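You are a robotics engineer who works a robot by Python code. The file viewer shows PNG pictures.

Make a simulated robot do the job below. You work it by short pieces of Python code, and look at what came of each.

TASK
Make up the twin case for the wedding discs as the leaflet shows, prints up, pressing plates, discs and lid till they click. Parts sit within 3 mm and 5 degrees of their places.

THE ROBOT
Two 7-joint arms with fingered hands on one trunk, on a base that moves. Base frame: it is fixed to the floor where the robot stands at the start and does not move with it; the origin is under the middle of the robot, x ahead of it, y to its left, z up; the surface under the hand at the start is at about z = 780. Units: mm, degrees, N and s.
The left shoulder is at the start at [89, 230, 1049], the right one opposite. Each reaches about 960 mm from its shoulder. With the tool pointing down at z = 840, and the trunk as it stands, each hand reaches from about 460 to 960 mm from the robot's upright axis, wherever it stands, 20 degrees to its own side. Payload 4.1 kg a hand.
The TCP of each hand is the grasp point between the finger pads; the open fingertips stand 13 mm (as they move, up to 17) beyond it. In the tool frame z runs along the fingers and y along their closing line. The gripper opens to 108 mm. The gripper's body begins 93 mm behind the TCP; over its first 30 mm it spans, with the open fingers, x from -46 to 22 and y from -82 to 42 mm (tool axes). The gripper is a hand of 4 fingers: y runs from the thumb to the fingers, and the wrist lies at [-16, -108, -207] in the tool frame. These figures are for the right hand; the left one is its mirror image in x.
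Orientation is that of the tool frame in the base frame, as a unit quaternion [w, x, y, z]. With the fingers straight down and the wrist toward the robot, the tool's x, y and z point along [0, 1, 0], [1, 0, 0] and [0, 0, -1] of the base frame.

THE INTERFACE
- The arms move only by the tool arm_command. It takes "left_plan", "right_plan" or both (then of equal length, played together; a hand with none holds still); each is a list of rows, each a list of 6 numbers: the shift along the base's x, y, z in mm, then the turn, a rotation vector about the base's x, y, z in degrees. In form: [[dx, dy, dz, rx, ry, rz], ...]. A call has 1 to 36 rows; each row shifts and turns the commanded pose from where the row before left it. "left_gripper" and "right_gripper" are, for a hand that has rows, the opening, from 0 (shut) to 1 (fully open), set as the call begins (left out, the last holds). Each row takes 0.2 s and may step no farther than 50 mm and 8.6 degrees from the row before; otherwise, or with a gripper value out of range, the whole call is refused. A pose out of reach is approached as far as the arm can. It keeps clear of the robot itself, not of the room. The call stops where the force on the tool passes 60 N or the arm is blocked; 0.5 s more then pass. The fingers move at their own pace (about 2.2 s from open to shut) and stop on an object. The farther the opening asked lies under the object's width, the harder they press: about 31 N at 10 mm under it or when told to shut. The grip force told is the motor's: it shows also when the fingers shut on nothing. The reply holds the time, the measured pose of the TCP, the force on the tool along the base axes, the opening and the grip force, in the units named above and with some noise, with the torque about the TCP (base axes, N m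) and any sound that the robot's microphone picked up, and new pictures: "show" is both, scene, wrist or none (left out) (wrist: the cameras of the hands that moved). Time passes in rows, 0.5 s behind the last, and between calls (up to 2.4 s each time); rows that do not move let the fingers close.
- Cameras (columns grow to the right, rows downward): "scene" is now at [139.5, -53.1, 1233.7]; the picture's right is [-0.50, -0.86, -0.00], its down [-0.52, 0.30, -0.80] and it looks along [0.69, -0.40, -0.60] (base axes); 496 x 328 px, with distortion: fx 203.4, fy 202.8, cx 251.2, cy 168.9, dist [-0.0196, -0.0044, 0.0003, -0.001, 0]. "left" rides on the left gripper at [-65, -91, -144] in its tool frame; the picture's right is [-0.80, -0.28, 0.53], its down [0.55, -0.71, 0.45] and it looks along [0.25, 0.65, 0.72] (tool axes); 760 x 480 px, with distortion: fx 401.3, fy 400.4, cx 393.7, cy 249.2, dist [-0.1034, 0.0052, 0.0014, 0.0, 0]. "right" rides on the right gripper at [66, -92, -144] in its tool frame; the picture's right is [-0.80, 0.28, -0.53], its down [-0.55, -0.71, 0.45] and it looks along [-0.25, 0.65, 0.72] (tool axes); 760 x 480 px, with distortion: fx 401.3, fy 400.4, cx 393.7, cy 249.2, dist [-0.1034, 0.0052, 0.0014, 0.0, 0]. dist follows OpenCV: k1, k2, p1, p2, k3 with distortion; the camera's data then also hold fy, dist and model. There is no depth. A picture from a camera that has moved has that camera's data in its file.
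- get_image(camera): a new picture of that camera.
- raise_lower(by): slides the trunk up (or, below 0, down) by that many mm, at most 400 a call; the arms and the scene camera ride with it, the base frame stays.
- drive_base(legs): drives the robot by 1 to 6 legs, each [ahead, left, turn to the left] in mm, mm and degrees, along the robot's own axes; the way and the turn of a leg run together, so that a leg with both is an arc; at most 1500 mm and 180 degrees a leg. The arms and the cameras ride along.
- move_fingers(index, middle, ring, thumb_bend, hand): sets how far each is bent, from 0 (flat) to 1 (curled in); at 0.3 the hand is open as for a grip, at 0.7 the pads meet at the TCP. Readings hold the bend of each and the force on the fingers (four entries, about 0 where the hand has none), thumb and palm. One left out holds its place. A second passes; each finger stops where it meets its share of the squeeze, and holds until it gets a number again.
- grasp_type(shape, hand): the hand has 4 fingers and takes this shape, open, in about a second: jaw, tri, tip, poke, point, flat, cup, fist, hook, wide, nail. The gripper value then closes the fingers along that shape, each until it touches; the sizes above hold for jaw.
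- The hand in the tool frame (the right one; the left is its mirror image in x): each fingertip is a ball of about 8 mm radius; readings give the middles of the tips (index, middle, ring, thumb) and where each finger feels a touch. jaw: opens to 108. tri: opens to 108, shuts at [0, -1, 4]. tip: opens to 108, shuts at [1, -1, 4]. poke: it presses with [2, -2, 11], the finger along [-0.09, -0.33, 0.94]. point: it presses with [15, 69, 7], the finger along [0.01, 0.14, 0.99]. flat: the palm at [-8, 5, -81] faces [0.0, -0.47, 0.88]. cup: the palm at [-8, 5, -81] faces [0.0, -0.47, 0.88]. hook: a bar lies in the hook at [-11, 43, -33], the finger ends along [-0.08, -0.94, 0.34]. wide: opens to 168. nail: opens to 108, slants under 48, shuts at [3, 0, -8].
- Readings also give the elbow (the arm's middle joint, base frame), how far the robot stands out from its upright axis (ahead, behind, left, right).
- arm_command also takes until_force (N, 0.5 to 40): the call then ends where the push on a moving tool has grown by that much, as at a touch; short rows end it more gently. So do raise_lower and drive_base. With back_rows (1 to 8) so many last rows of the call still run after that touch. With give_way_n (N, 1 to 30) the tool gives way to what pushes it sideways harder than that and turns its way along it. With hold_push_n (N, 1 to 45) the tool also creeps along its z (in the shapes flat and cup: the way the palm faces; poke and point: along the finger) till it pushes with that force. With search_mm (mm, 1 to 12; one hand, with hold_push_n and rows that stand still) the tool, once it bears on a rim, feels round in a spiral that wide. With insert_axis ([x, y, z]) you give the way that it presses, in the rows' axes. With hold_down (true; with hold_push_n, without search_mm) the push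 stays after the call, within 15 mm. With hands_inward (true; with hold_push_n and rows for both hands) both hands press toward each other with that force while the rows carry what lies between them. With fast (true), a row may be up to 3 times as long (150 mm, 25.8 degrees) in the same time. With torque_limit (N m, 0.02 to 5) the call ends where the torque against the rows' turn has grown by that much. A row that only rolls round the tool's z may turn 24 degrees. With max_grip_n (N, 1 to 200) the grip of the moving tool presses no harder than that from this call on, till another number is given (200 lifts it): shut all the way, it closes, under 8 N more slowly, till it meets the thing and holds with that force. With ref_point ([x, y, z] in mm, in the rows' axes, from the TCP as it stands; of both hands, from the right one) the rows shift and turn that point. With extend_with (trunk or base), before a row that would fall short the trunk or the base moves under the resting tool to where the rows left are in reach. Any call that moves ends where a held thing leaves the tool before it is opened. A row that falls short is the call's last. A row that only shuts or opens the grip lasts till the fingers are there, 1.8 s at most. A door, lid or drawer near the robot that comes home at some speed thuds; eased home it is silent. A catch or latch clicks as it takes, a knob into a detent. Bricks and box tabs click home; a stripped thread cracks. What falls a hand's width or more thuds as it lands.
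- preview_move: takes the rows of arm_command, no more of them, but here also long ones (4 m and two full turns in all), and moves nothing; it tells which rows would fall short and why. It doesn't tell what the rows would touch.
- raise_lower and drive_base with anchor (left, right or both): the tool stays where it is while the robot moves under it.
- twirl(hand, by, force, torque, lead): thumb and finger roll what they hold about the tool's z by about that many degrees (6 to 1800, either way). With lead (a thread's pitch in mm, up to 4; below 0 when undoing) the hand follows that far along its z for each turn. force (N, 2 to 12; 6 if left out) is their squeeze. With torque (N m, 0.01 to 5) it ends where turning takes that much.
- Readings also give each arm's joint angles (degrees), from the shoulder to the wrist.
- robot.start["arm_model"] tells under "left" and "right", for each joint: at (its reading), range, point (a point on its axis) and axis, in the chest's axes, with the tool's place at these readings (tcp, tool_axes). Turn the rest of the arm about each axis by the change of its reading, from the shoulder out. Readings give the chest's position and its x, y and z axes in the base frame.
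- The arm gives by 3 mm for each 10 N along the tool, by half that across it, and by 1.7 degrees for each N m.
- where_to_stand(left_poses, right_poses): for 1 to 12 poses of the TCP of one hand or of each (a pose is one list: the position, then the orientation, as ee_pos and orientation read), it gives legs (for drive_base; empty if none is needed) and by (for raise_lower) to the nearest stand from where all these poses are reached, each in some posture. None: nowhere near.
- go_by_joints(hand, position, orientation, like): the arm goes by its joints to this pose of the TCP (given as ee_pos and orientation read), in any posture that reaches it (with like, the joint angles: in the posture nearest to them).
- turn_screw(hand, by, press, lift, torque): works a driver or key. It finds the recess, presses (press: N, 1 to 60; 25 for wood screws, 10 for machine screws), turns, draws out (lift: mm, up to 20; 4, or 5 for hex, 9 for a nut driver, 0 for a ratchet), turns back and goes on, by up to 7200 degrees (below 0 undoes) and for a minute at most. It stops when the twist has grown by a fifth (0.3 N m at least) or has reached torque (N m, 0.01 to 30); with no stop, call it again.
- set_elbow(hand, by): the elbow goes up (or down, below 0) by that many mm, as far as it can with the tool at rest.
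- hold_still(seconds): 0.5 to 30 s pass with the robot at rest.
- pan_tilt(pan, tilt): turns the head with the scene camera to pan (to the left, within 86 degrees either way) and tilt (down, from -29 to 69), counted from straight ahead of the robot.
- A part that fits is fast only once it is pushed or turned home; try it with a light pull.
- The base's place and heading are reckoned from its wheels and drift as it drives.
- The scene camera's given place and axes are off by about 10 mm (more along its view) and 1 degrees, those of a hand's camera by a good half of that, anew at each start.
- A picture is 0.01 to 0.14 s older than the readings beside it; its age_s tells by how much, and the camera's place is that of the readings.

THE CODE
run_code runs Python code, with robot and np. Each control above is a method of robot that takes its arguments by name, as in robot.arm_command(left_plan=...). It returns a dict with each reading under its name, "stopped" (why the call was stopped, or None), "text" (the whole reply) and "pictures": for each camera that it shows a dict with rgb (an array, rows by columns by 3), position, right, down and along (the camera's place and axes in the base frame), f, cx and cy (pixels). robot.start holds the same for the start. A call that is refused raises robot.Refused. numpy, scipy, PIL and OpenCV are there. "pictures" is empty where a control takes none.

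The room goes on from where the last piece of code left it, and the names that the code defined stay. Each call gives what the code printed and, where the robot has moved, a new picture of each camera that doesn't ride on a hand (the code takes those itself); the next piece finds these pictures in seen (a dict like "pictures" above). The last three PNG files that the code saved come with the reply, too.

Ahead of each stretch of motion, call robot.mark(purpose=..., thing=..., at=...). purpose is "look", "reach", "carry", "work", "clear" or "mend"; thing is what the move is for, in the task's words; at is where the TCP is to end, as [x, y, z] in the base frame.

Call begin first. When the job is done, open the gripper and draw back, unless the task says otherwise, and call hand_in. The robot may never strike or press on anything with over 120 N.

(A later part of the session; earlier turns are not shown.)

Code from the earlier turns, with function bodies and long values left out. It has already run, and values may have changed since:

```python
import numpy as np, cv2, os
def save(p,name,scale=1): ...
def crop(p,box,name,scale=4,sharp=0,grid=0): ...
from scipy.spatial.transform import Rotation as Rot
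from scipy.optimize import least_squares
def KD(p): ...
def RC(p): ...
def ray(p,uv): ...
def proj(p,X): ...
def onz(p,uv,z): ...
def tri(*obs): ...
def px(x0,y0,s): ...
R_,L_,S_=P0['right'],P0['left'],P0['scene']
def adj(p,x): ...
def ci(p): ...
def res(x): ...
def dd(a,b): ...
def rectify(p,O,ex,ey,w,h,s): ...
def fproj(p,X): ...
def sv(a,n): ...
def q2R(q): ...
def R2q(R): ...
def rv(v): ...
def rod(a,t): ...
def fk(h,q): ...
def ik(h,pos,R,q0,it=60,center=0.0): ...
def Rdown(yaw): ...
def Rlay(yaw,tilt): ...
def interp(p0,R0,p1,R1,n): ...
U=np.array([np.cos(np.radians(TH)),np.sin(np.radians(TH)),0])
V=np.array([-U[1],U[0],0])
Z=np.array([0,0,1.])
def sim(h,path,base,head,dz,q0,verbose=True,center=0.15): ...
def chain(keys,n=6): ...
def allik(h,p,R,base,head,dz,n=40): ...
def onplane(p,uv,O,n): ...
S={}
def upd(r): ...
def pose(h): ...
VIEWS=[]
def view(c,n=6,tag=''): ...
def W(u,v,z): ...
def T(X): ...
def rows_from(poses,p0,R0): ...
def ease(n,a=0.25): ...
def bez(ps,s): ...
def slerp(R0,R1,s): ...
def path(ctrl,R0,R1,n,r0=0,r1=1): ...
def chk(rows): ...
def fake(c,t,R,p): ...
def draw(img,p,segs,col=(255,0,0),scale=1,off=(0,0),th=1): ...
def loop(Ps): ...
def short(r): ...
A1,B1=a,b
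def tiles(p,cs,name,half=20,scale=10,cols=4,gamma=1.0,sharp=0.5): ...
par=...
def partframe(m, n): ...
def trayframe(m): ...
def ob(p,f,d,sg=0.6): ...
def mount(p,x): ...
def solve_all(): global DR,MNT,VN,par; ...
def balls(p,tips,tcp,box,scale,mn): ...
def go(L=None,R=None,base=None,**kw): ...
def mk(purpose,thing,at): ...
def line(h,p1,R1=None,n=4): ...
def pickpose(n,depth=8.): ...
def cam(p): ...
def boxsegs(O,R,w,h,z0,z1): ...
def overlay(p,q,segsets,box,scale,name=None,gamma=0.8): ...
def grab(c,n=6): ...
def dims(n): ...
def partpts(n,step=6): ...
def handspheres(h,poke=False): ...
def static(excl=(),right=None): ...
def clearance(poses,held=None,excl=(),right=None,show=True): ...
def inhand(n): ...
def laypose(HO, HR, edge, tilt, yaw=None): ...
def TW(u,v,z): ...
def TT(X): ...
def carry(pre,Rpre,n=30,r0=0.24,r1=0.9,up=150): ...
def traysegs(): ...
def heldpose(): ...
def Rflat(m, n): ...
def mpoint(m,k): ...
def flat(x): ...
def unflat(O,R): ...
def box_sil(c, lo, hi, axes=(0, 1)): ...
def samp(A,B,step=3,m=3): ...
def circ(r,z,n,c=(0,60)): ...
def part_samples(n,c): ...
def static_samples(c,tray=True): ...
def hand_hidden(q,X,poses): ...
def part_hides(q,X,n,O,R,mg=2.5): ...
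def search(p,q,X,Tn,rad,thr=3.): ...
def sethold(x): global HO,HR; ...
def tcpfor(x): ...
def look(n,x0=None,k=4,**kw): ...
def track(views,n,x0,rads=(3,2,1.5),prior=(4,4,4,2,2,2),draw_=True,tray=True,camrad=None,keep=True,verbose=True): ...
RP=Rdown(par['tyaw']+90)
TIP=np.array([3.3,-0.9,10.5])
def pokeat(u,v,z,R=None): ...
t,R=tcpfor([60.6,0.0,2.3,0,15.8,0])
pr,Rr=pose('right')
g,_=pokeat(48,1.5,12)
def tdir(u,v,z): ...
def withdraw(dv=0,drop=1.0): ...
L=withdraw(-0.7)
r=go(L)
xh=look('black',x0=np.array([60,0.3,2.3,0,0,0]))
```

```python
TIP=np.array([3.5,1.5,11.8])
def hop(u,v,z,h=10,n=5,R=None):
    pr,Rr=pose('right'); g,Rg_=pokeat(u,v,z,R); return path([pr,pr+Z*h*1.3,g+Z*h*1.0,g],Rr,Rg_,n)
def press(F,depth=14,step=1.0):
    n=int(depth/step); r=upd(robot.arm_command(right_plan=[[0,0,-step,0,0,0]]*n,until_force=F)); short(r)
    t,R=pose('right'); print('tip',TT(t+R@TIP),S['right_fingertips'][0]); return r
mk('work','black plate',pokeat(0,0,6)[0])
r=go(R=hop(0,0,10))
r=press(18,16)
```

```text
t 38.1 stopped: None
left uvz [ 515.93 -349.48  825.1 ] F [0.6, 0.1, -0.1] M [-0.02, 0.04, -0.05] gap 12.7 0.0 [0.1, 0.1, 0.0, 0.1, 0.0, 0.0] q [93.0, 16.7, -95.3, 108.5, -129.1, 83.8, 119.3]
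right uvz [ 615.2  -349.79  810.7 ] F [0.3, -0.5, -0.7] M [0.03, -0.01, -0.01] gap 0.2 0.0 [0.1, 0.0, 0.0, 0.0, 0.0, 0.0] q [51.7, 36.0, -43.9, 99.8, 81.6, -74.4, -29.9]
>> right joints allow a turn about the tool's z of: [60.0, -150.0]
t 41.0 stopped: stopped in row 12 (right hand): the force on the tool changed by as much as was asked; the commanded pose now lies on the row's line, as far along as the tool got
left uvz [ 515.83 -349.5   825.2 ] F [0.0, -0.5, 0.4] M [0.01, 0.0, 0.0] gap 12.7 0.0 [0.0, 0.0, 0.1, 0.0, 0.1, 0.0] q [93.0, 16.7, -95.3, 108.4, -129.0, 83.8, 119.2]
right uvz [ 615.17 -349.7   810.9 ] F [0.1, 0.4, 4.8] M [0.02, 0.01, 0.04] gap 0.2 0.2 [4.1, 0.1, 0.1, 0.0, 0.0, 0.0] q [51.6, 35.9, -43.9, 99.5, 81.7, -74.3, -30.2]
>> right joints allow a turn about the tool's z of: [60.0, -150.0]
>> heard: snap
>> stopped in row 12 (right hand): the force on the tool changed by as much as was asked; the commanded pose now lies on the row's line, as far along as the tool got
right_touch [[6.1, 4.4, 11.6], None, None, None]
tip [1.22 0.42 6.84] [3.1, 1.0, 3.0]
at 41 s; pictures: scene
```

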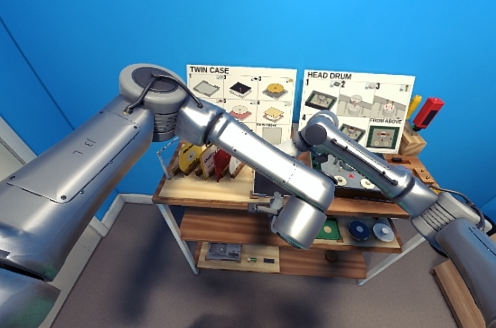

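```python
def discsegs(O,R): return loop([O+R@s[0] for s in circ(60,1.2,60)])+loop([O+R@s[0] for s in circ(7.5,1.2,20)])+loop([O+R@s[0] for s in circ(20,1.2,30)])
def fit_rack_disc(n,views):
    x=np.array([par[n+'_u'],par[n+'_v'],par[n+'_lean'],0.,60.]); x0=x.copy()
    def fr(x):
        m=dict(par); m[n+'_u'],m[n+'_v'],m[n+'_lean']=x[:3]; O,R=partframe(m,n); return O+Z*x[3],R
    for rad in (4,3,2):
        O,R=fr(x); data=[]
        for p,ok0 in views:
            q=p['fit']; c=(q['position']-O)@R; sm=circ(60,0.6,120); Pl=np.array([s[0] for s in sm]); Tl=np.array([s[1] for s in sm])
            m1,n1,ok=search(p,q,O+Pl@R.T,Tl@R.T,rad); ok&=ok0(Pl); data.append((q,Pl[ok],m1[ok],n1[ok]))
        def res(x):
            O,R=fr(x); r=[]
            for q,Pl,m1,n1 in data:
                Pp=(Pl-[0,60,0])*[x[4]/60,x[4]/60,1]+[0,x[4],0]; r.append(((fproj(q,O+Pp@R.T)-m1)*n1).sum(1))
            return np.r_[np.concatenate(r),(x-x0)/[3,3,1,0.5,0.7]]
        s=least_squares(res,x,loss='soft_l1',f_scale=0.5); x=s.x
    print(n,x0,x,np.median(np.abs(s.fun))); par[n+'_u'],par[n+'_v'],par[n+'_lean']=x[:3]
fit_rack_disc('ydisc',[(A1,lambda P_:(P_[:,1]>60)&(P_[:,0]>-25)),(R_,lambda P_:(P_[:,1]>90)|((P_[:,0]<0)&(P_[:,1]>50))),(L_,lambda P_:P_[:,1]>70)])
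fit_rack_disc('wdisc',[(B1,lambda P_:(P_[:,1]>35)),(R_,lambda P_:(P_[:,1]>35))])
i1=overlay(A1,A1['fit'],[(discsegs(*partframe(par,'ydisc')),(0,255,0))],(350,240,550,420),4); i2=overlay(B1,B1['fit'],[(discsegs(*partframe(par,'wdisc')),(0,255,0))],(300,30,500,210),4); sv(np.hstack([i1,i2]),'a.png')
def reach(n,nrow=26,above=0):
    g,Rg=pickpose(n); g=g+Z*above; p0,R0=pose('left')
    ctrl=[p0,p0-U*25+Z*90,p0*0.5+g*0.5-U*70+Z*190,g+Z*120-U*15-V*15,g+Z*60,g]
    s=np.linspace(0,1,400); Pp=np.array([bez(ctrl,x) for x in s]); f=np.clip((s-0.06)/(0.8-0.06),0,1); f=f*f*(3-2*f)*0.6+0.4*f
    ang=np.degrees(np.linalg.norm(Rot.from_matrix(Rg@R0.T).as_rotvec()))
    cost=np.r_[0,np.cumsum(np.hypot(np.linalg.norm(np.diff(Pp,axis=0),axis=1)/32,np.diff(f)*ang/8))]
    ss=np.interp(ease(nrow,0.15)*cost[-1],cost,s)
    return [(bez(ctrl,x),slerp(R0,Rg,np.interp(x,s,f))) for x in ss]
L=reach('ydisc'); print(chk(rows_from(L,*pose('left'))))
HOV=W(697,-383,880); pr,Rr=pose('right'); Rp=path([pr,pr+Z*50,HOV],Rr,RP,7); Rp+=[Rp[-1]]*(len(L)-len(Rp))
clearance(L,excl=('ydisc','black'),right=Rp)
print(robot.preview_move(left_plan=rows_from(L,*pose('left')),right_plan=rows_from(Rp,pr,Rr))['text'])
```

```text
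ydisc [661.2  -56.75   0.02   0.    60.  ] [661.32 -56.27   0.04   1.38  59.77] 0.2204698831134826
wdisc [ 661.68 -220.91    0.01    0.     60.  ] [ 661.15 -222.45   -1.61   -0.77   60.23] 0.1582808110532703
(26, np.float64(25.0), np.float64(6.9))
0 [514.0, -349.0, 834.0] hand 25 board right 70
1 [511.0, -346.0, 850.0] hand 42 board right 77
2 [509.0, -338.0, 871.0] hand 62 board right 87
3 [509.0, -326.0, 892.0] hand 82 board right 101
4 [512.0, -312.0, 910.0] hand 100 board right 117
5 [515.0, -298.0, 926.0] hand 115 board right 138
6 [520.0, -284.0, 940.0] hand 116 wdisc right 149
7 [525.0, -269.0, 952.0] hand 110 wdisc right 149
8 [531.0, -254.0, 963.0] hand 105 wdisc right 150
9 [538.0, -239.0, 972.0] hand 97 red right 153
10 [545.0, -225.0, 980.0] hand 88 red right 156
11 [553.0, -210.0, 987.0] hand 81 red right 161
12 [561.0, -196.0, 992.0] hand 76 red right 167
13 [569.0, -181.0, 996.0] hand 73 red right 173
14 [577.0, -167.0, 999.0] hand 71 red right 180
15 [586.0, -154.0, 1000.0] hand 70 red right 188
16 [595.0, -140.0, 1001.0] hand 71 red right 196
17 [604.0, -127.0, 1000.0] hand 69 card right 204
18 [614.0, -114.0, 997.0] hand 66 card right 213
19 [623.0, -101.0, 992.0] hand 64 card right 213
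20 [633.0, -89.0, 985.0] hand 60 card right 202
21 [643.0, -77.0, 975.0] hand 56 card right 189
22 [653.0, -65.0, 956.0] hand 45 lid right 178
23 [659.0, -59.0, 933.0] hand 27 lid right 170
24 [661.0, -57.0, 916.0] hand 20 lid right 163
25 [661.0, -57.0, 908.0] hand 17 lid right 159
every row is in reach
left fingertips at the last pose, as now bent (base frame): [[635.0, -228.0, 902.0], [620.0, -216.0, 903.0], [600.0, -213.0, 978.0], [610.0, -241.0, 904.0]]
right fingertips at the last pose, as now bent (base frame): [[570.0, -551.0, 874.0], [582.0, -558.0, 928.0], [597.0, -566.0, 936.0], [567.0, -553.0, 921.0]]
at 41 s; pictures: scene, a.png
```

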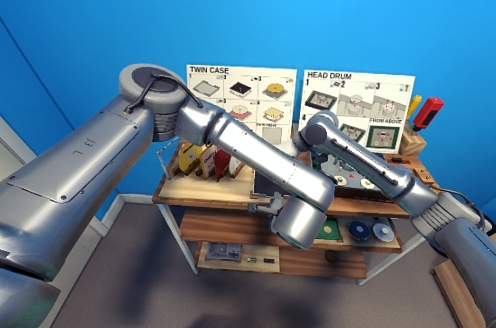

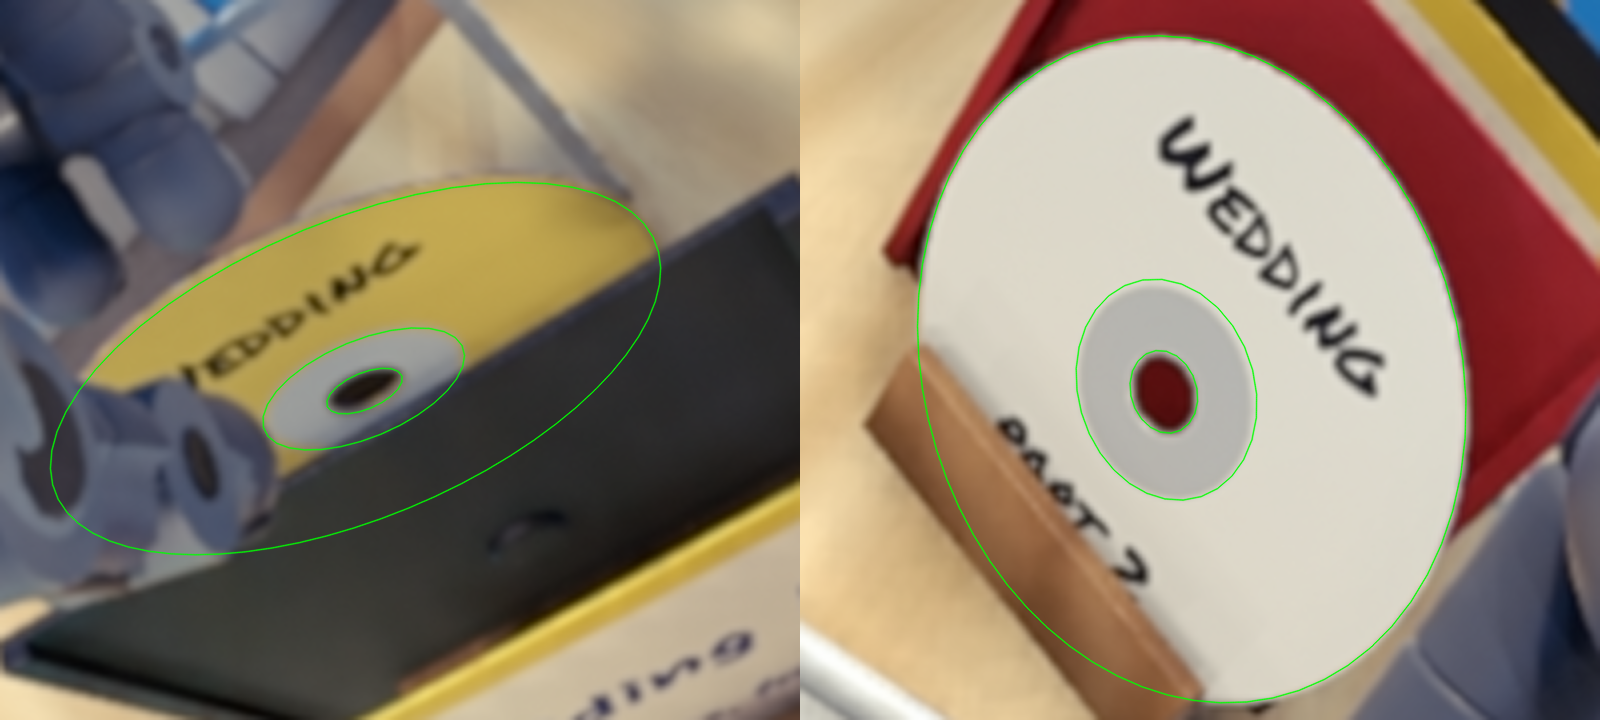

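```python
RING=19.5
L=reach('ydisc',22); print(chk(rows_from(L,*pose('left'))))
mk('reach','yellow disc',L[-1][0])
r=go(L+[L[-1]],Rp[:7],left_gripper=0.17); print(S['left_shape'],S['left_fingertips'],T(L[-1][0]))
a=view('left',4,'atydisc'); b=view('right',4,'hover black in')
overlay(a,cam(a),[(discsegs(*partframe(par,'ydisc')),(0,255,0))],(260,180,660,480),3,'a.png')
xb=track([b],'black',np.array([60.3,0,2.2,0,0,0]),prior=(2,2,0.3,1,0.2,0.2),draw_=False)
O,R=flat(xb); overlay(b,b['fit'],[(traysegs(),(255,0,0)),(loop([O+R@s[0] for s in circ(7,4.5,24,(0,par['PH']/2))]),(0,255,0))],(0,60,440,460),3,'b.png',0.6);
```

```text
(22, np.float64(31.6), np.float64(8.1))
t 46.1 stopped: None
left uvz [659.13 -59.01 907.6 ] F [-2.5, -4.1, 7.1] M [0.31, -0.18, 0.05] gap 15.4 0.1 [0.0, 7.7, 0.0, 0.0, 0.1, 0.0] q [102.1, 49.1, -105.7, 85.2, -101.4, 86.3, -59.0]
right uvz [ 696.7  -384.69  877.8 ] F [-0.4, 0.4, -0.6] M [-0.01, 0.01, -0.02] gap 0.2 0.0 [0.0, 0.0, 0.0, 0.1, 0.0, 0.0] q [62.4, 34.9, -40.1, 81.7, 89.9, -81.2, -40.3]
>> left joints allow a turn about the tool's z of: [90.0, -260.0]
>> right joints allow a turn about the tool's z of: [230.0, -60.0]
left_touch [None, [8.8, 40.6, -11.5], None, None]
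tri [[-8.9, 15.8, 5.1], [10.9, 12.9, 2.7], [27.1, -7.6, -59.9], [1.0, -18.2, 2.9]] [661.04 -56.89 907.56]
pose u,v,z,yaw,tilt,roll [60.25 -0.34  2.57 -0.02  0.19 -0.02] cams [[0.09, 1.08, 0.4, 0.22, -0.05, -0.09]]
n, median err, inliers [(109, 0.24, 95), (322, 0.41, 221)]
at 46 s; pictures: scene, a.png, b.png
```

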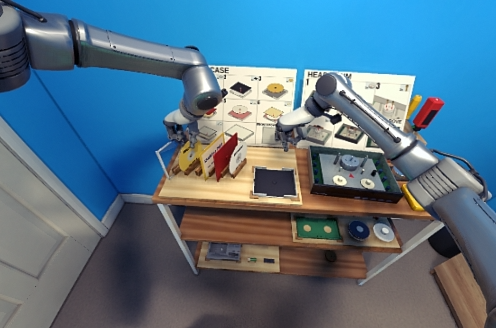

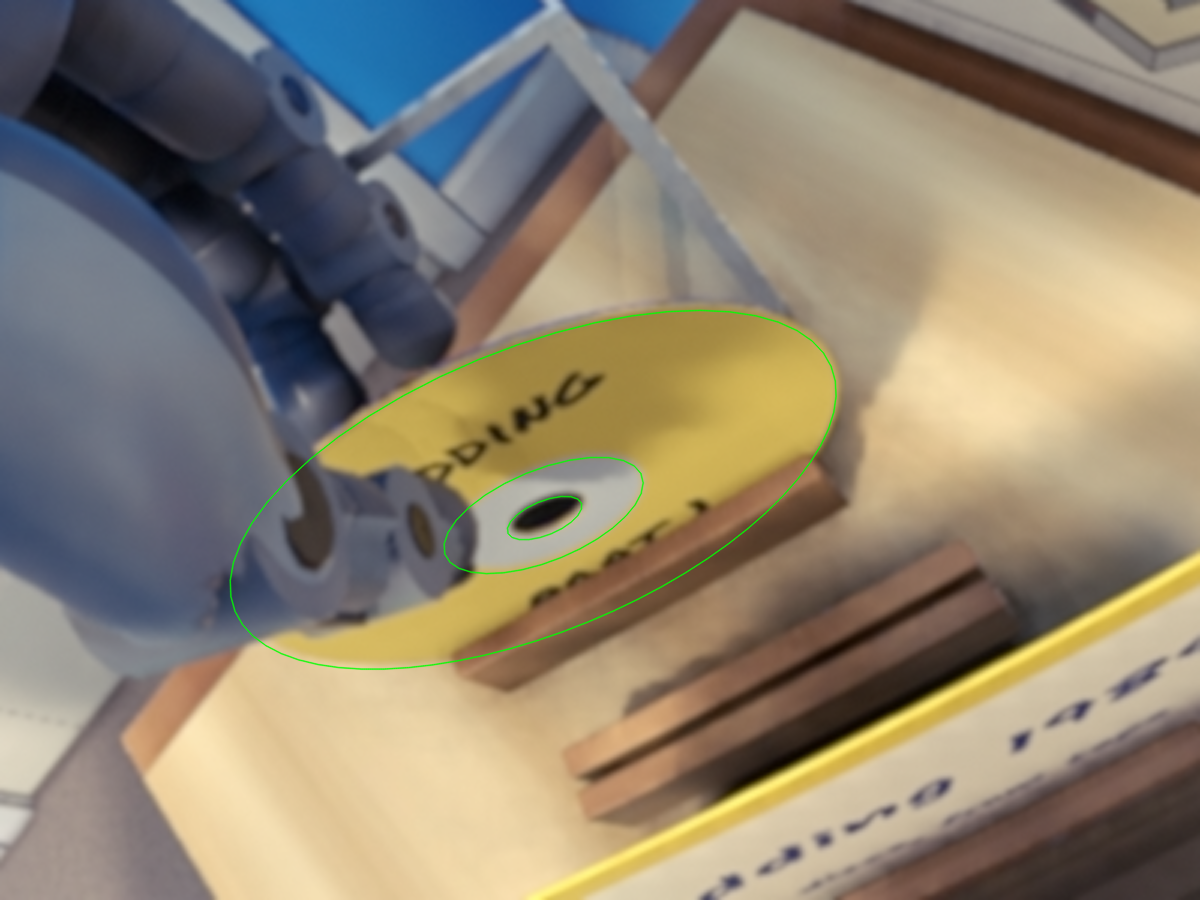

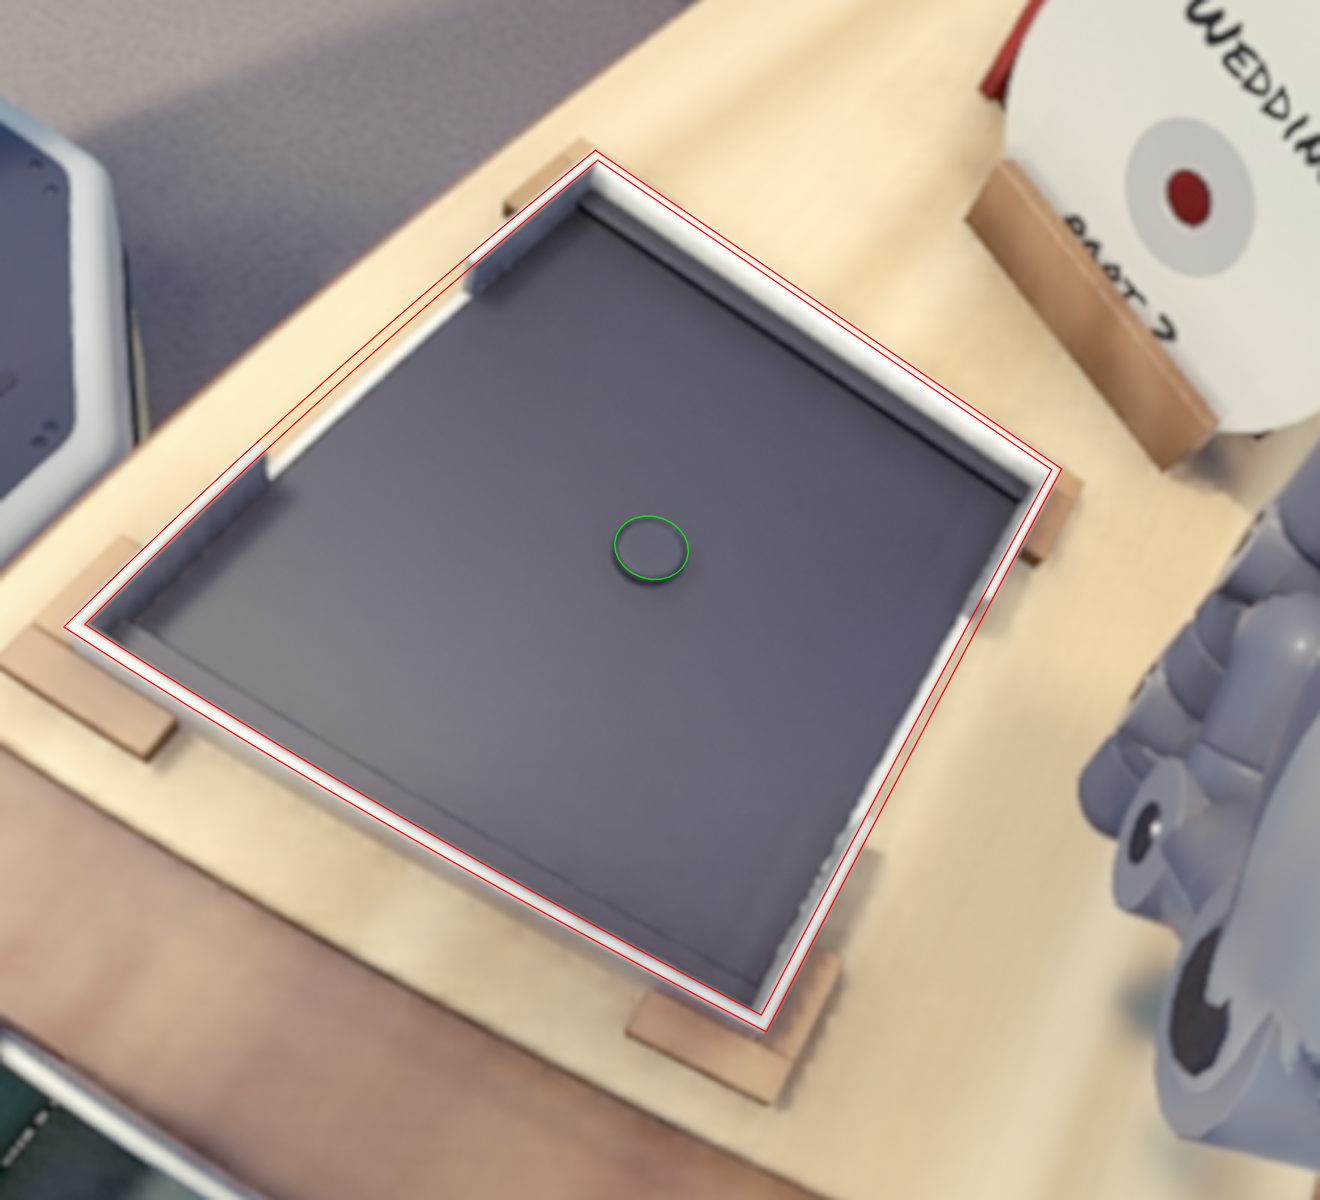

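```python
mk('reach','yellow disc',pickpose('ydisc')[0])
r=upd(robot.arm_command(left_plan=[[0,0,0.8,0,0,0]]+[[0]*6]*4,left_gripper=0.0,max_grip_n=12)); short(r); print(S['left_fingertips'])
a=view('left',4,'ydisc gripped')
overlay(a,cam(a),[(discsegs(*partframe(par,'ydisc')),(0,255,0)),(boxsegs(*partframe(par,'lid'),par['LW'],par['LH'],0,par['LS']),(255,0,0))],(260,140,660,480),3,'a.png');
```

```text
t 48.8 stopped: None
left uvz [659.14 -57.87 905.7 ] F [0.6, 0.0, -0.5] M [0.02, 0.02, -0.02] gap 0.1 11.9 [6.0, 4.1, 0.0, 0.0, 10.0, 0.0] q [102.0, 49.4, -105.6, 85.2, -101.2, 86.1, -59.1]
right uvz [ 696.64 -382.12  878.1 ] F [0.9, 0.0, 0.2] M [0.04, 0.0, -0.03] gap 0.2 0.2 [0.0, 0.0, 0.0, 0.0, 0.0, 0.0] q [62.4, 34.9, -40.1, 81.9, 89.9, -81.2, -40.2]
>> left joints allow a turn about the tool's z of: [90.0, -260.0]
left_touch [[-10.5, -0.5, 4.8], [9.5, -0.6, 3.8], None, [-0.8, -0.7, 3.4]]
[[-10.5, 5.1, 4.3], [9.3, 5.4, 4.1], [27.3, -5.1, -70.3], [-1.2, -6.6, 2.8]]
at 49 s; pictures: scene, a.png
```

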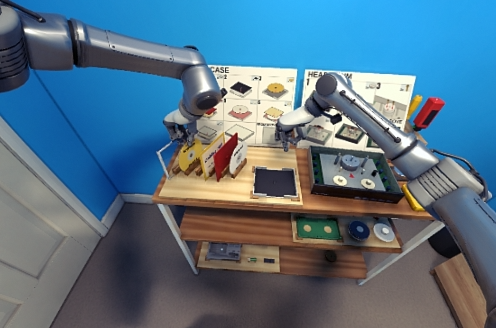

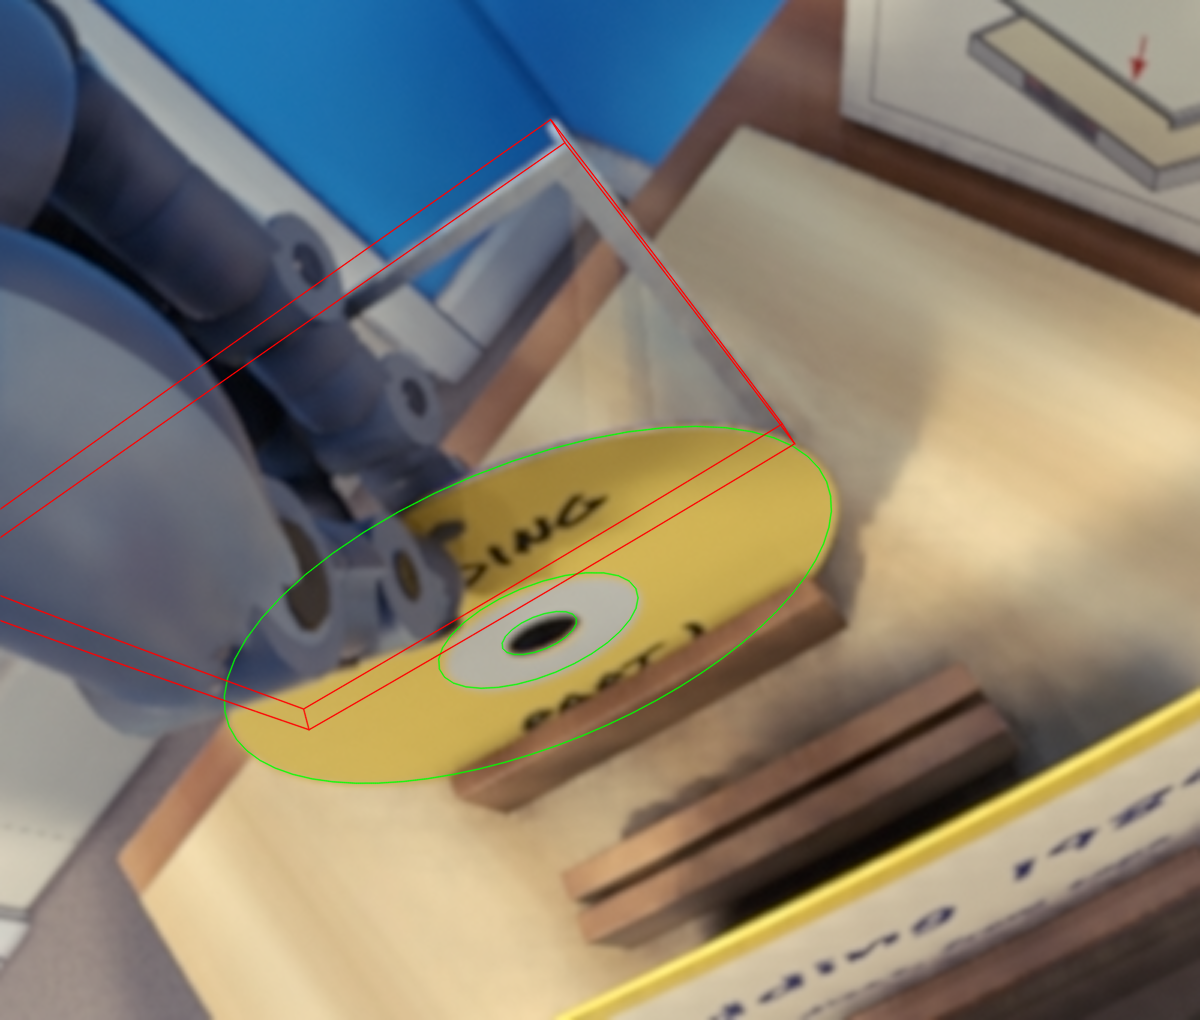

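```python
_hs=handspheres
def handspheres(h,poke=False):
    L=_hs(h,poke)
    if h=='left':
        ex=[np.r_[np.array(a)*(1-t)+np.array(b)*t,9.5] for a,b in [([10,8,4],[10,37,-29]),([10,37,-29],[10,36,-84])] for t in np.linspace(0,1,6)]
        L=np.vstack([ex,L])
    return L
HO,HR=inhand('ydisc'); print(HO,HR)
HO=np.array([HO[0],-1.3,HO[2]]); HR=np.array([[-1,0,0],[0,0,-1],[0,-1,0.]])
pre,Rpre=tcpfor([56,-0.3,15,0,15,0])
C=carry(pre,Rpre,n=28,r0=0.27,up=155); print(chk(rows_from(C,*pose('left'))))
clearance(C[::2]+C[-1:],HO+partpts('ydisc')@HR.T,excl=('ydisc',),right=pose('right'))
```

```text
[ -1.77   2.5  113.43] [[-1.  0. -0.]
 [ 0. -0. -1.]
 [-0. -1.  0.]]
(28, np.float64(33.9), np.float64(7.0))
0 [659.0, -58.0, 915.0] hand 10 lid part 7 board right 161
1 [658.0, -58.0, 958.0] hand 39 lid part 38 slot right 183
2 [645.0, -64.0, 1022.0] hand 99 lid part 53 lid right 224
3 [609.0, -88.0, 1059.0] hand 130 card part 33 card right 220
4 [580.0, -116.0, 1061.0] hand 133 card part 37 red right 197
5 [556.0, -144.0, 1051.0] hand 129 red part 39 red right 174
6 [536.0, -174.0, 1036.0] hand 120 red part 53 wdisc right 151
7 [520.0, -203.0, 1016.0] hand 117 red part 52 wdisc right 132
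8 [508.0, -233.0, 993.0] hand 122 red part 58 wdisc right 117
9 [501.0, -263.0, 967.0] hand 132 wdisc part 61 wdisc right 108
10 [499.0, -292.0, 937.0] hand 128 board part 65 wdisc right 97
11 [505.0, -319.0, 905.0] hand 94 board part 72 board right 82
12 [522.0, -342.0, 868.0] hand 51 board part 46 board right 66
13 [549.0, -351.0, 840.0] hand 15 board part 19 board right 61
14 [557.0, -351.0, 835.0] hand 7 board part 14 board right 62
at 49 s; pictures: none, as the robot has not moved
```

```python
mk('carry','yellow disc',pre)
r=go(C); print('pred',unflat(*heldpose()))
xh=look('ydisc',rads=(10,7,4,2.5,1.5),prior=(6,6,6,0.01,3,3))
```

```text
t 55.6 stopped: None
left uvz [ 558.14 -351.31  835.9 ] F [0.4, 0.0, -0.3] M [-0.01, 0.02, 0.02] gap 0.1 12.0 [5.3, 4.6, 0.0, 0.0, 9.8, 0.0] q [96.5, 18.6, -97.5, 103.9, -127.2, 77.3, 115.5]
right uvz [ 696.53 -383.28  876.2 ] F [-0.4, 0.1, -0.8] M [0.01, 0.01, 0.01] gap 0.2 0.0 [0.1, 0.1, 0.0, 0.1, 0.1, 0.0] q [62.4, 34.9, -40.1, 81.8, 89.9, -81.2, -40.3]
>> left joints allow a turn about the tool's z of: [90.0, -50.0]
left_touch [[-10.0, -1.1, 3.5], [9.0, -0.3, 4.2], None, [-0.9, -1.5, 2.8]]
pred [57.39 -0.35 14.88  0.17 15.34 -0.05]
pose u,v,z,yaw,tilt,roll [58.11  2.89 18.98  0.17 13.14  1.66] cams [[0.13, 2.11, 1.42, -0.05, -0.01, -0.08], [0.37, 1.42, 0.24, 0.15, -0.02, -0.03]]
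n, median err, inliers [(121, 0.21, 99), (257, 0.4, 167), (142, 0.17, 129), (253, 0.36, 167)]
at 56 s; pictures: scene, a.png, b.png
```

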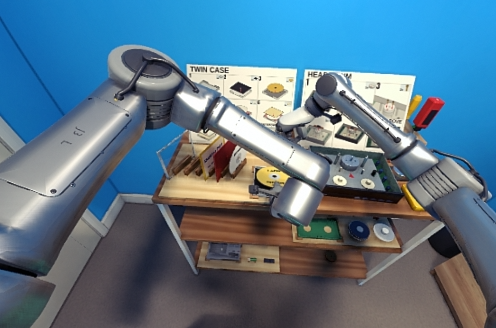

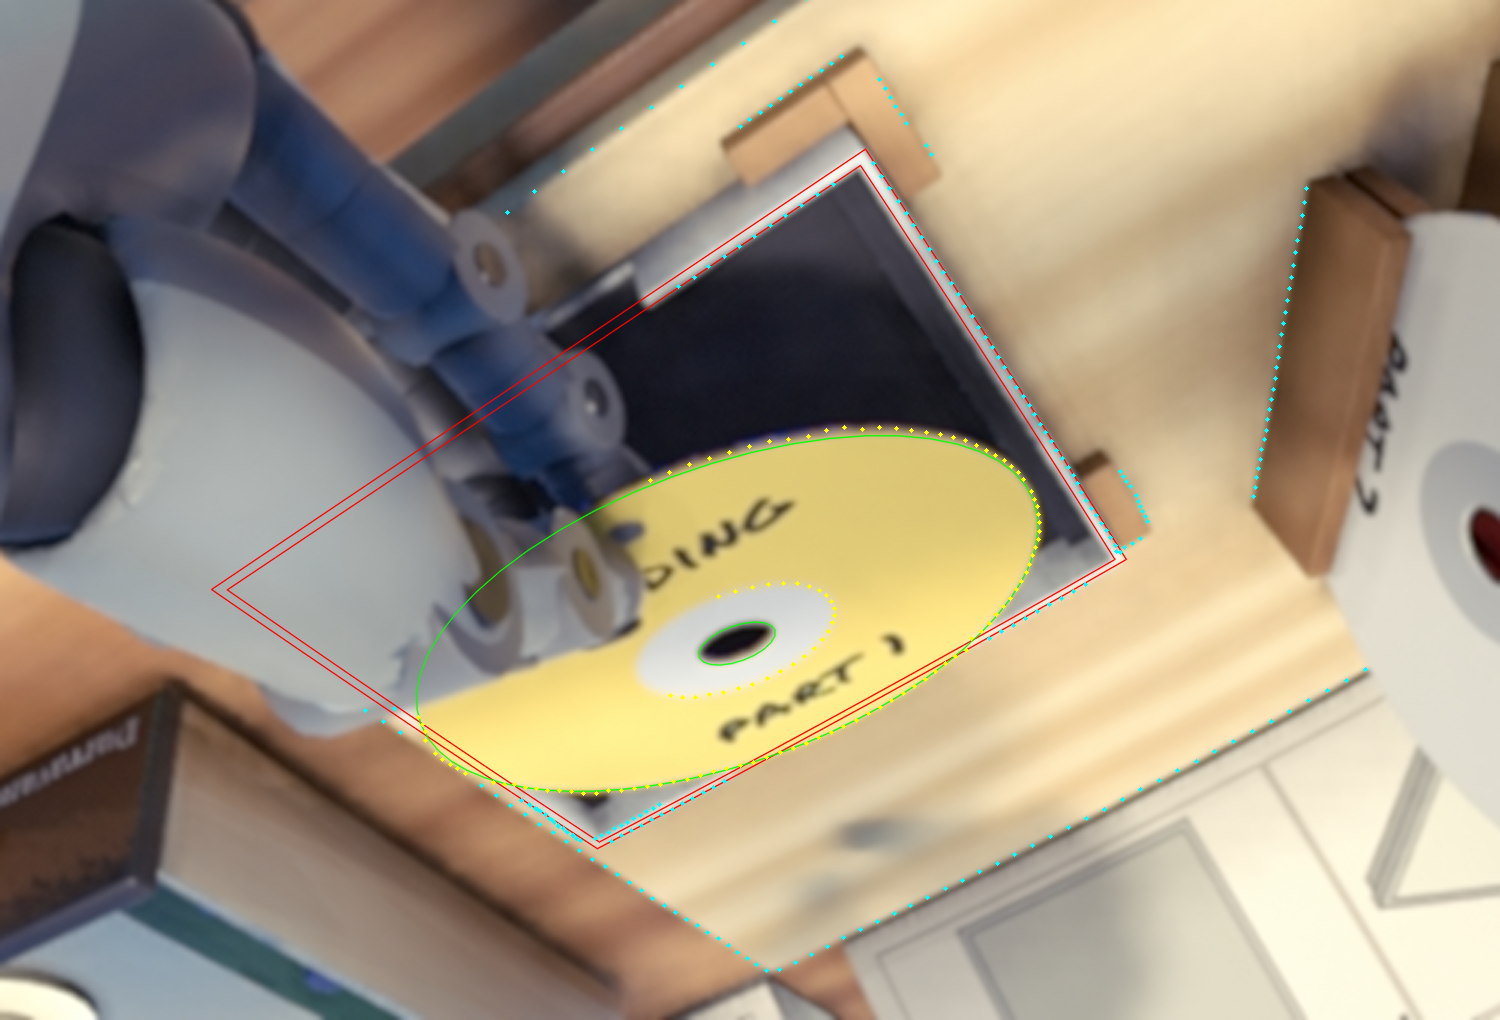

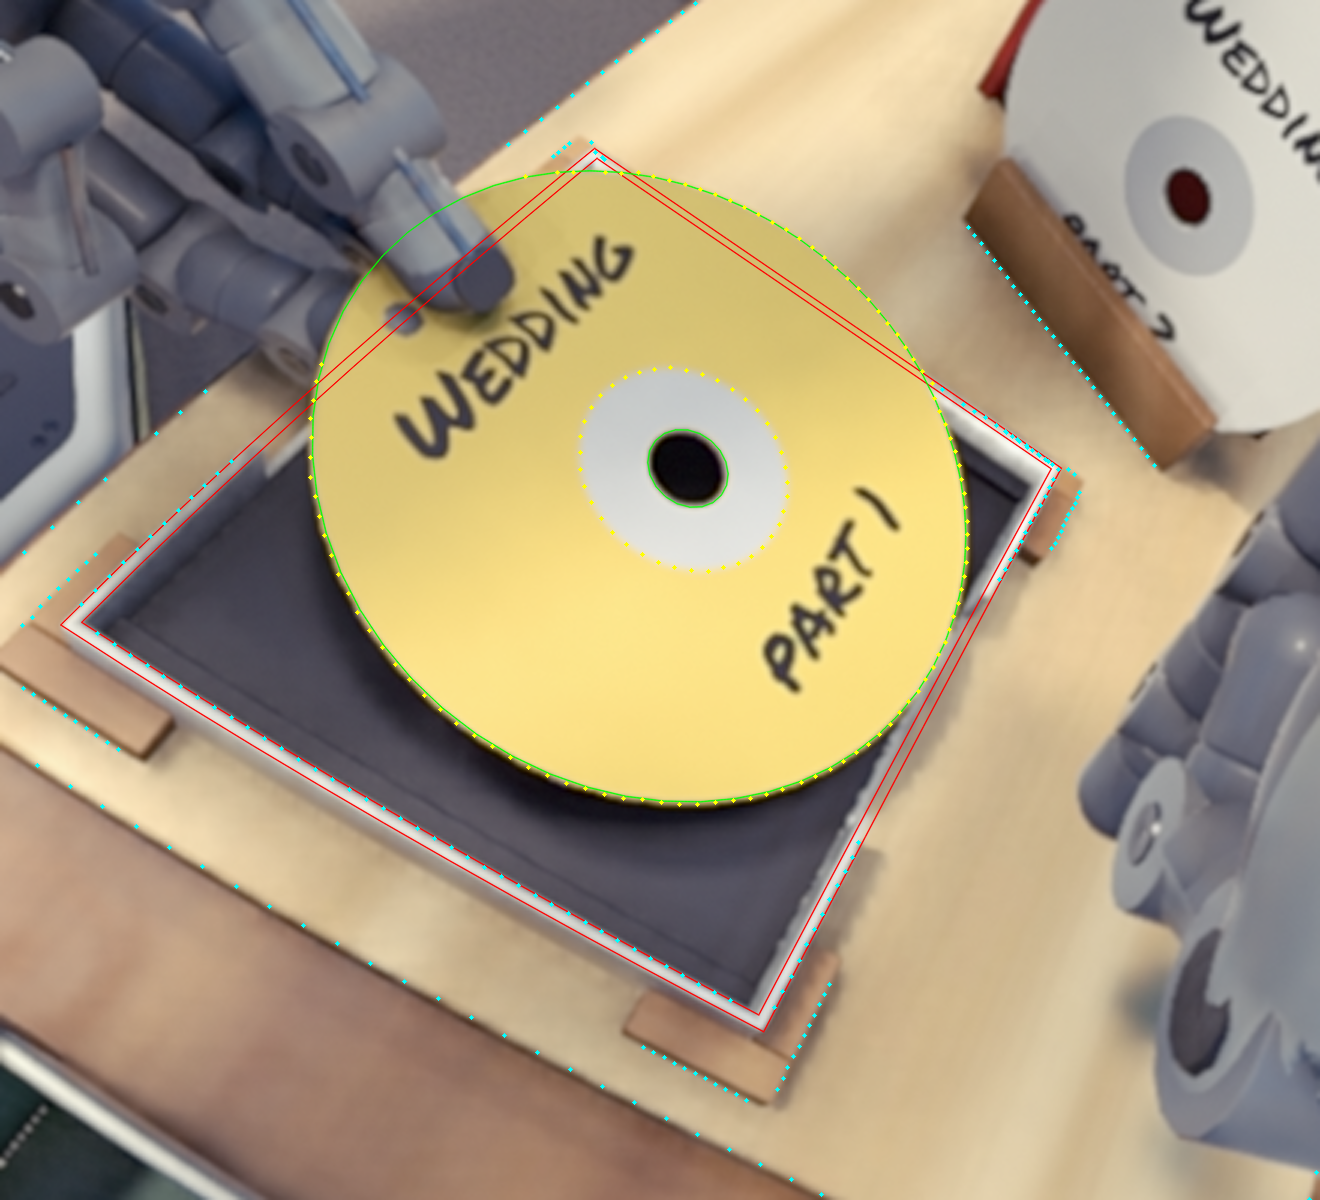

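```python
def refit_tray(views,hide=None,apply=True):
    # views: list of (picture, part name or None, pose)
    x=np.zeros(3+6*len(views)); O0,R0=trayframe(par)
    for rad in (2,1.5):
        data=[]
        for i,(p,n,xp,poses) in enumerate(views):
            q=adj(p['fit'],x[3+6*i:9+6*i]); al=static_samples(q['position'],True); k=len(al)-len(static_samples(q['position'],False))
            Xs=np.array([s[0] for s in al]); Tn=np.array([s[1] for s in al]); ist=np.arange(len(al))<k
            mv=lambda X,x,ist:np.where(ist[:,None],O0+(X-O0)@rv([0,0,x[2]]).T+R0@np.r_[x[:2],0],X)
            m,nn,ok=search(p,q,mv(Xs,x,ist),Tn,rad); ok&=~hand_hidden(q,Xs,poses)
            if n: ok&=~part_hides(q,Xs,n,*flat(xp))
            data.append((Xs[ok],m[ok],nn[ok],ist[ok]))
        def res(x):
            r=[((fproj(adj(views[i][0]['fit'],x[3+6*i:9+6*i]),mv(X,x,ist))-m)*nn).sum(1)/0.4 for i,(X,m,nn,ist) in enumerate(data)]
            r=np.concatenate(r); r=np.sign(r)*np.sqrt(np.log1p(r**2))*0.5
            return np.r_[r,x[:3]/[1,1,.4],x[3:]/np.tile([.7,.7,.7,.12,.12,.12],len(views))]
        s=least_squares(res,x); x=s.x
    print('tray shift',x[:3],x[3:].reshape(-1,6))
    if apply:
        d=R0@np.r_[x[:2],0]; par['tu']+=d@U; par['tv']+=d@V
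        par['ju']-=x[0];par['jv']-=x[1];par['bu0']-=x[0];par['bu1']-=x[0];par['bv0']-=x[1];par['bv1']-=x[1]
        for i,v in enumerate(views): v[0]['fit']=adj(v[0]['fit'],x[3+6*i:9+6*i])
    return x
HB=[v for v in VIEWS if v['tag']=='hover black in'][0]
a,b=VIEWS[-2:]; poses={h:pose(h) for h in('left','right')}
refit_tray([(HB,None,None,{'right':HB['tcp']}),(a,'ydisc',xh,poses),(b,'ydisc',xh,poses)])
def rect_tray(p,z,u0,u1,v0,v1,s):
    # top view, far side up, left side left
    O,R=trayframe(par); return rectify(p['fit'],TW(u1,v1,z),-R[:,1],-R[:,0],v1-v0,u1-u0,s)
def gridded(img,u0,u1,v0,v1,s,step=5,circles=(),lo=None,hi=None):
    lo=np.percentile(img,0.5) if lo is None else lo; hi=np.percentile(img,99.5) if hi is None else hi
    img=np.clip((img-lo)/(hi-lo)*255,0,255).astype(np.uint8).copy()
    for k in range(int(np.ceil(v0/step))*step,int(v1)+1,step): X=int((v1-k)*s); cv2.line(img,(X,0),(X,10),(255,0,255),1); cv2.putText(img,str(k),(X-6,22),0,0.4,(255,0,255),1)
    for k in range(int(np.ceil(u0/step))*step,int(u1)+1,step): Y=int((u1-k)*s); cv2.line(img,(0,Y),(10,Y),(255,0,255),1); cv2.putText(img,str(k),(12,Y+4),0,0.4,(255,0,255),1)
    for (cu,cv_,rr) in circles: cv2.circle(img,(int((v1-cv_)*s*16),int((u1-cu)*s*16)),int(rr*s*16),(0,255,0),1,cv2.LINE_AA,4)
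    return img
PB=[v for v in VIEWS if v['tag']=='black' and v['cam']=='right'][-1]
sv(np.hstack([gridded(rect_tray(p,6.7,-14,14,-14,14,26),-14,14,-14,14,26,circles=[(0,0,7)]) for p in (HB,PB)]),'a.png')
xh=track([a,b],'ydisc',xh,prior=(6,6,6,0.01,3,3),draw_=False)
```

```text
tray shift [-0.35 -0.38 -0.06] [[-0.    0.09  0.24 -0.06  0.07 -0.01]
 [-0.19  0.2  -0.19 -0.02 -0.04 -0.08]
 [-0.2  -0.03  0.38 -0.05  0.02 -0.03]]
pose u,v,z,yaw,tilt,roll [58.3   3.1  19.02  0.17 13.12  1.66] cams [[-0.05, 2.13, 1.35, -0.06, -0.04, -0.13], [0.2, 1.38, 0.37, 0.12, -0.01, -0.03]]
n, median err, inliers [(121, 0.22, 102), (254, 0.23, 183), (142, 0.18, 130), (258, 0.17, 206)]
at 56 s; pictures: a.png
```

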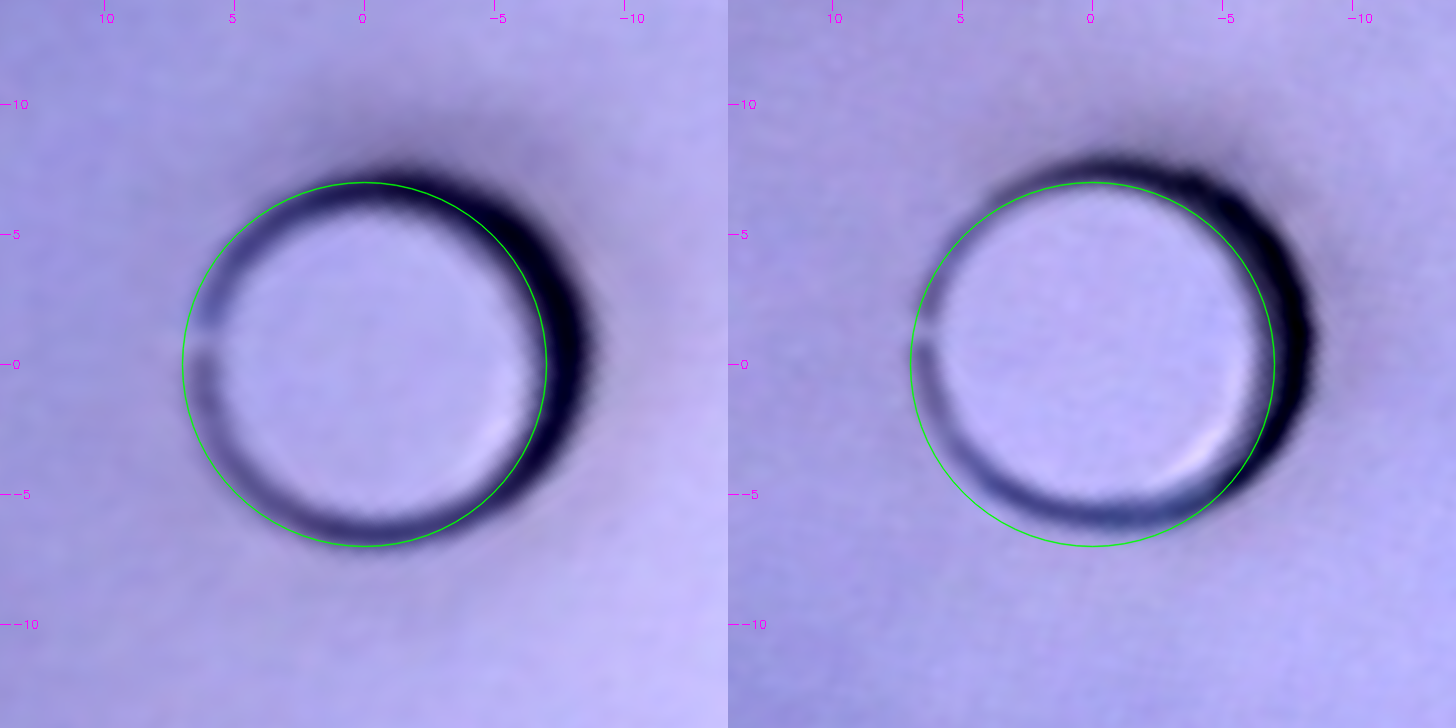

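```python
sethold(xh)
t,R=tcpfor([60,0,4.3,0,15,0]); print(TT(t))
pr,Rr=pose('right'); g,_=pokeat(46,0,15)
mk('carry','yellow disc',t)
Rp=path([pr,g+Z*35,g],Rr,RP,7)
r=go(line('left',t,R,5)+[(t,R)]*2,Rp); print('pred',unflat(*heldpose()))
xh=look('ydisc',rads=(5,3,2,1.5),prior=(4,4,4,0.01,3,3))
```

```text
[-49.4   -4.88  32.66]
t 57.5 stopped: None
left uvz [ 559.87 -354.27  826.5 ] F [-0.7, 0.2, 0.4] M [-0.03, 0.0, -0.02] gap 0.1 11.9 [5.7, 4.6, 0.0, 0.0, 10.2, 0.1] q [95.1, 18.9, -97.2, 102.6, -127.1, 75.4, 114.7]
right uvz [ 659.74 -350.28  819.5 ] F [0.1, -0.2, -0.6] M [-0.03, 0.0, 0.01] gap 0.2 0.0 [0.0, 0.0, 0.0, 0.0, 0.1, 0.0] q [56.2, 33.0, -42.9, 89.0, 84.4, -76.0, -36.0]
>> left joints allow a turn about the tool's z of: [90.0, -50.0]
>> right joints allow a turn about the tool's z of: [60.0, -90.0]
left_touch [[-9.8, -1.1, 3.4], [8.2, -0.3, 4.0], None, [-0.9, -2.0, 3.3]]
pred [59.31 -0.32  6.59 -0.09 14.64  0.21]
pose u,v,z,yaw,tilt,roll [60.63  2.01  5.41 -0.09 15.4  -0.13] cams [[0.31, 2.4, 0.99, -0.04, 0.06, -0.15], [0.66, 1.89, -0.31, 0.13, -0.06, 0.02]]
n, median err, inliers [(89, 0.39, 54), (210, 0.27, 156), (121, 0.21, 107), (139, 0.19, 115)]
at 58 s; pictures: scene, a.png, b.png
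```

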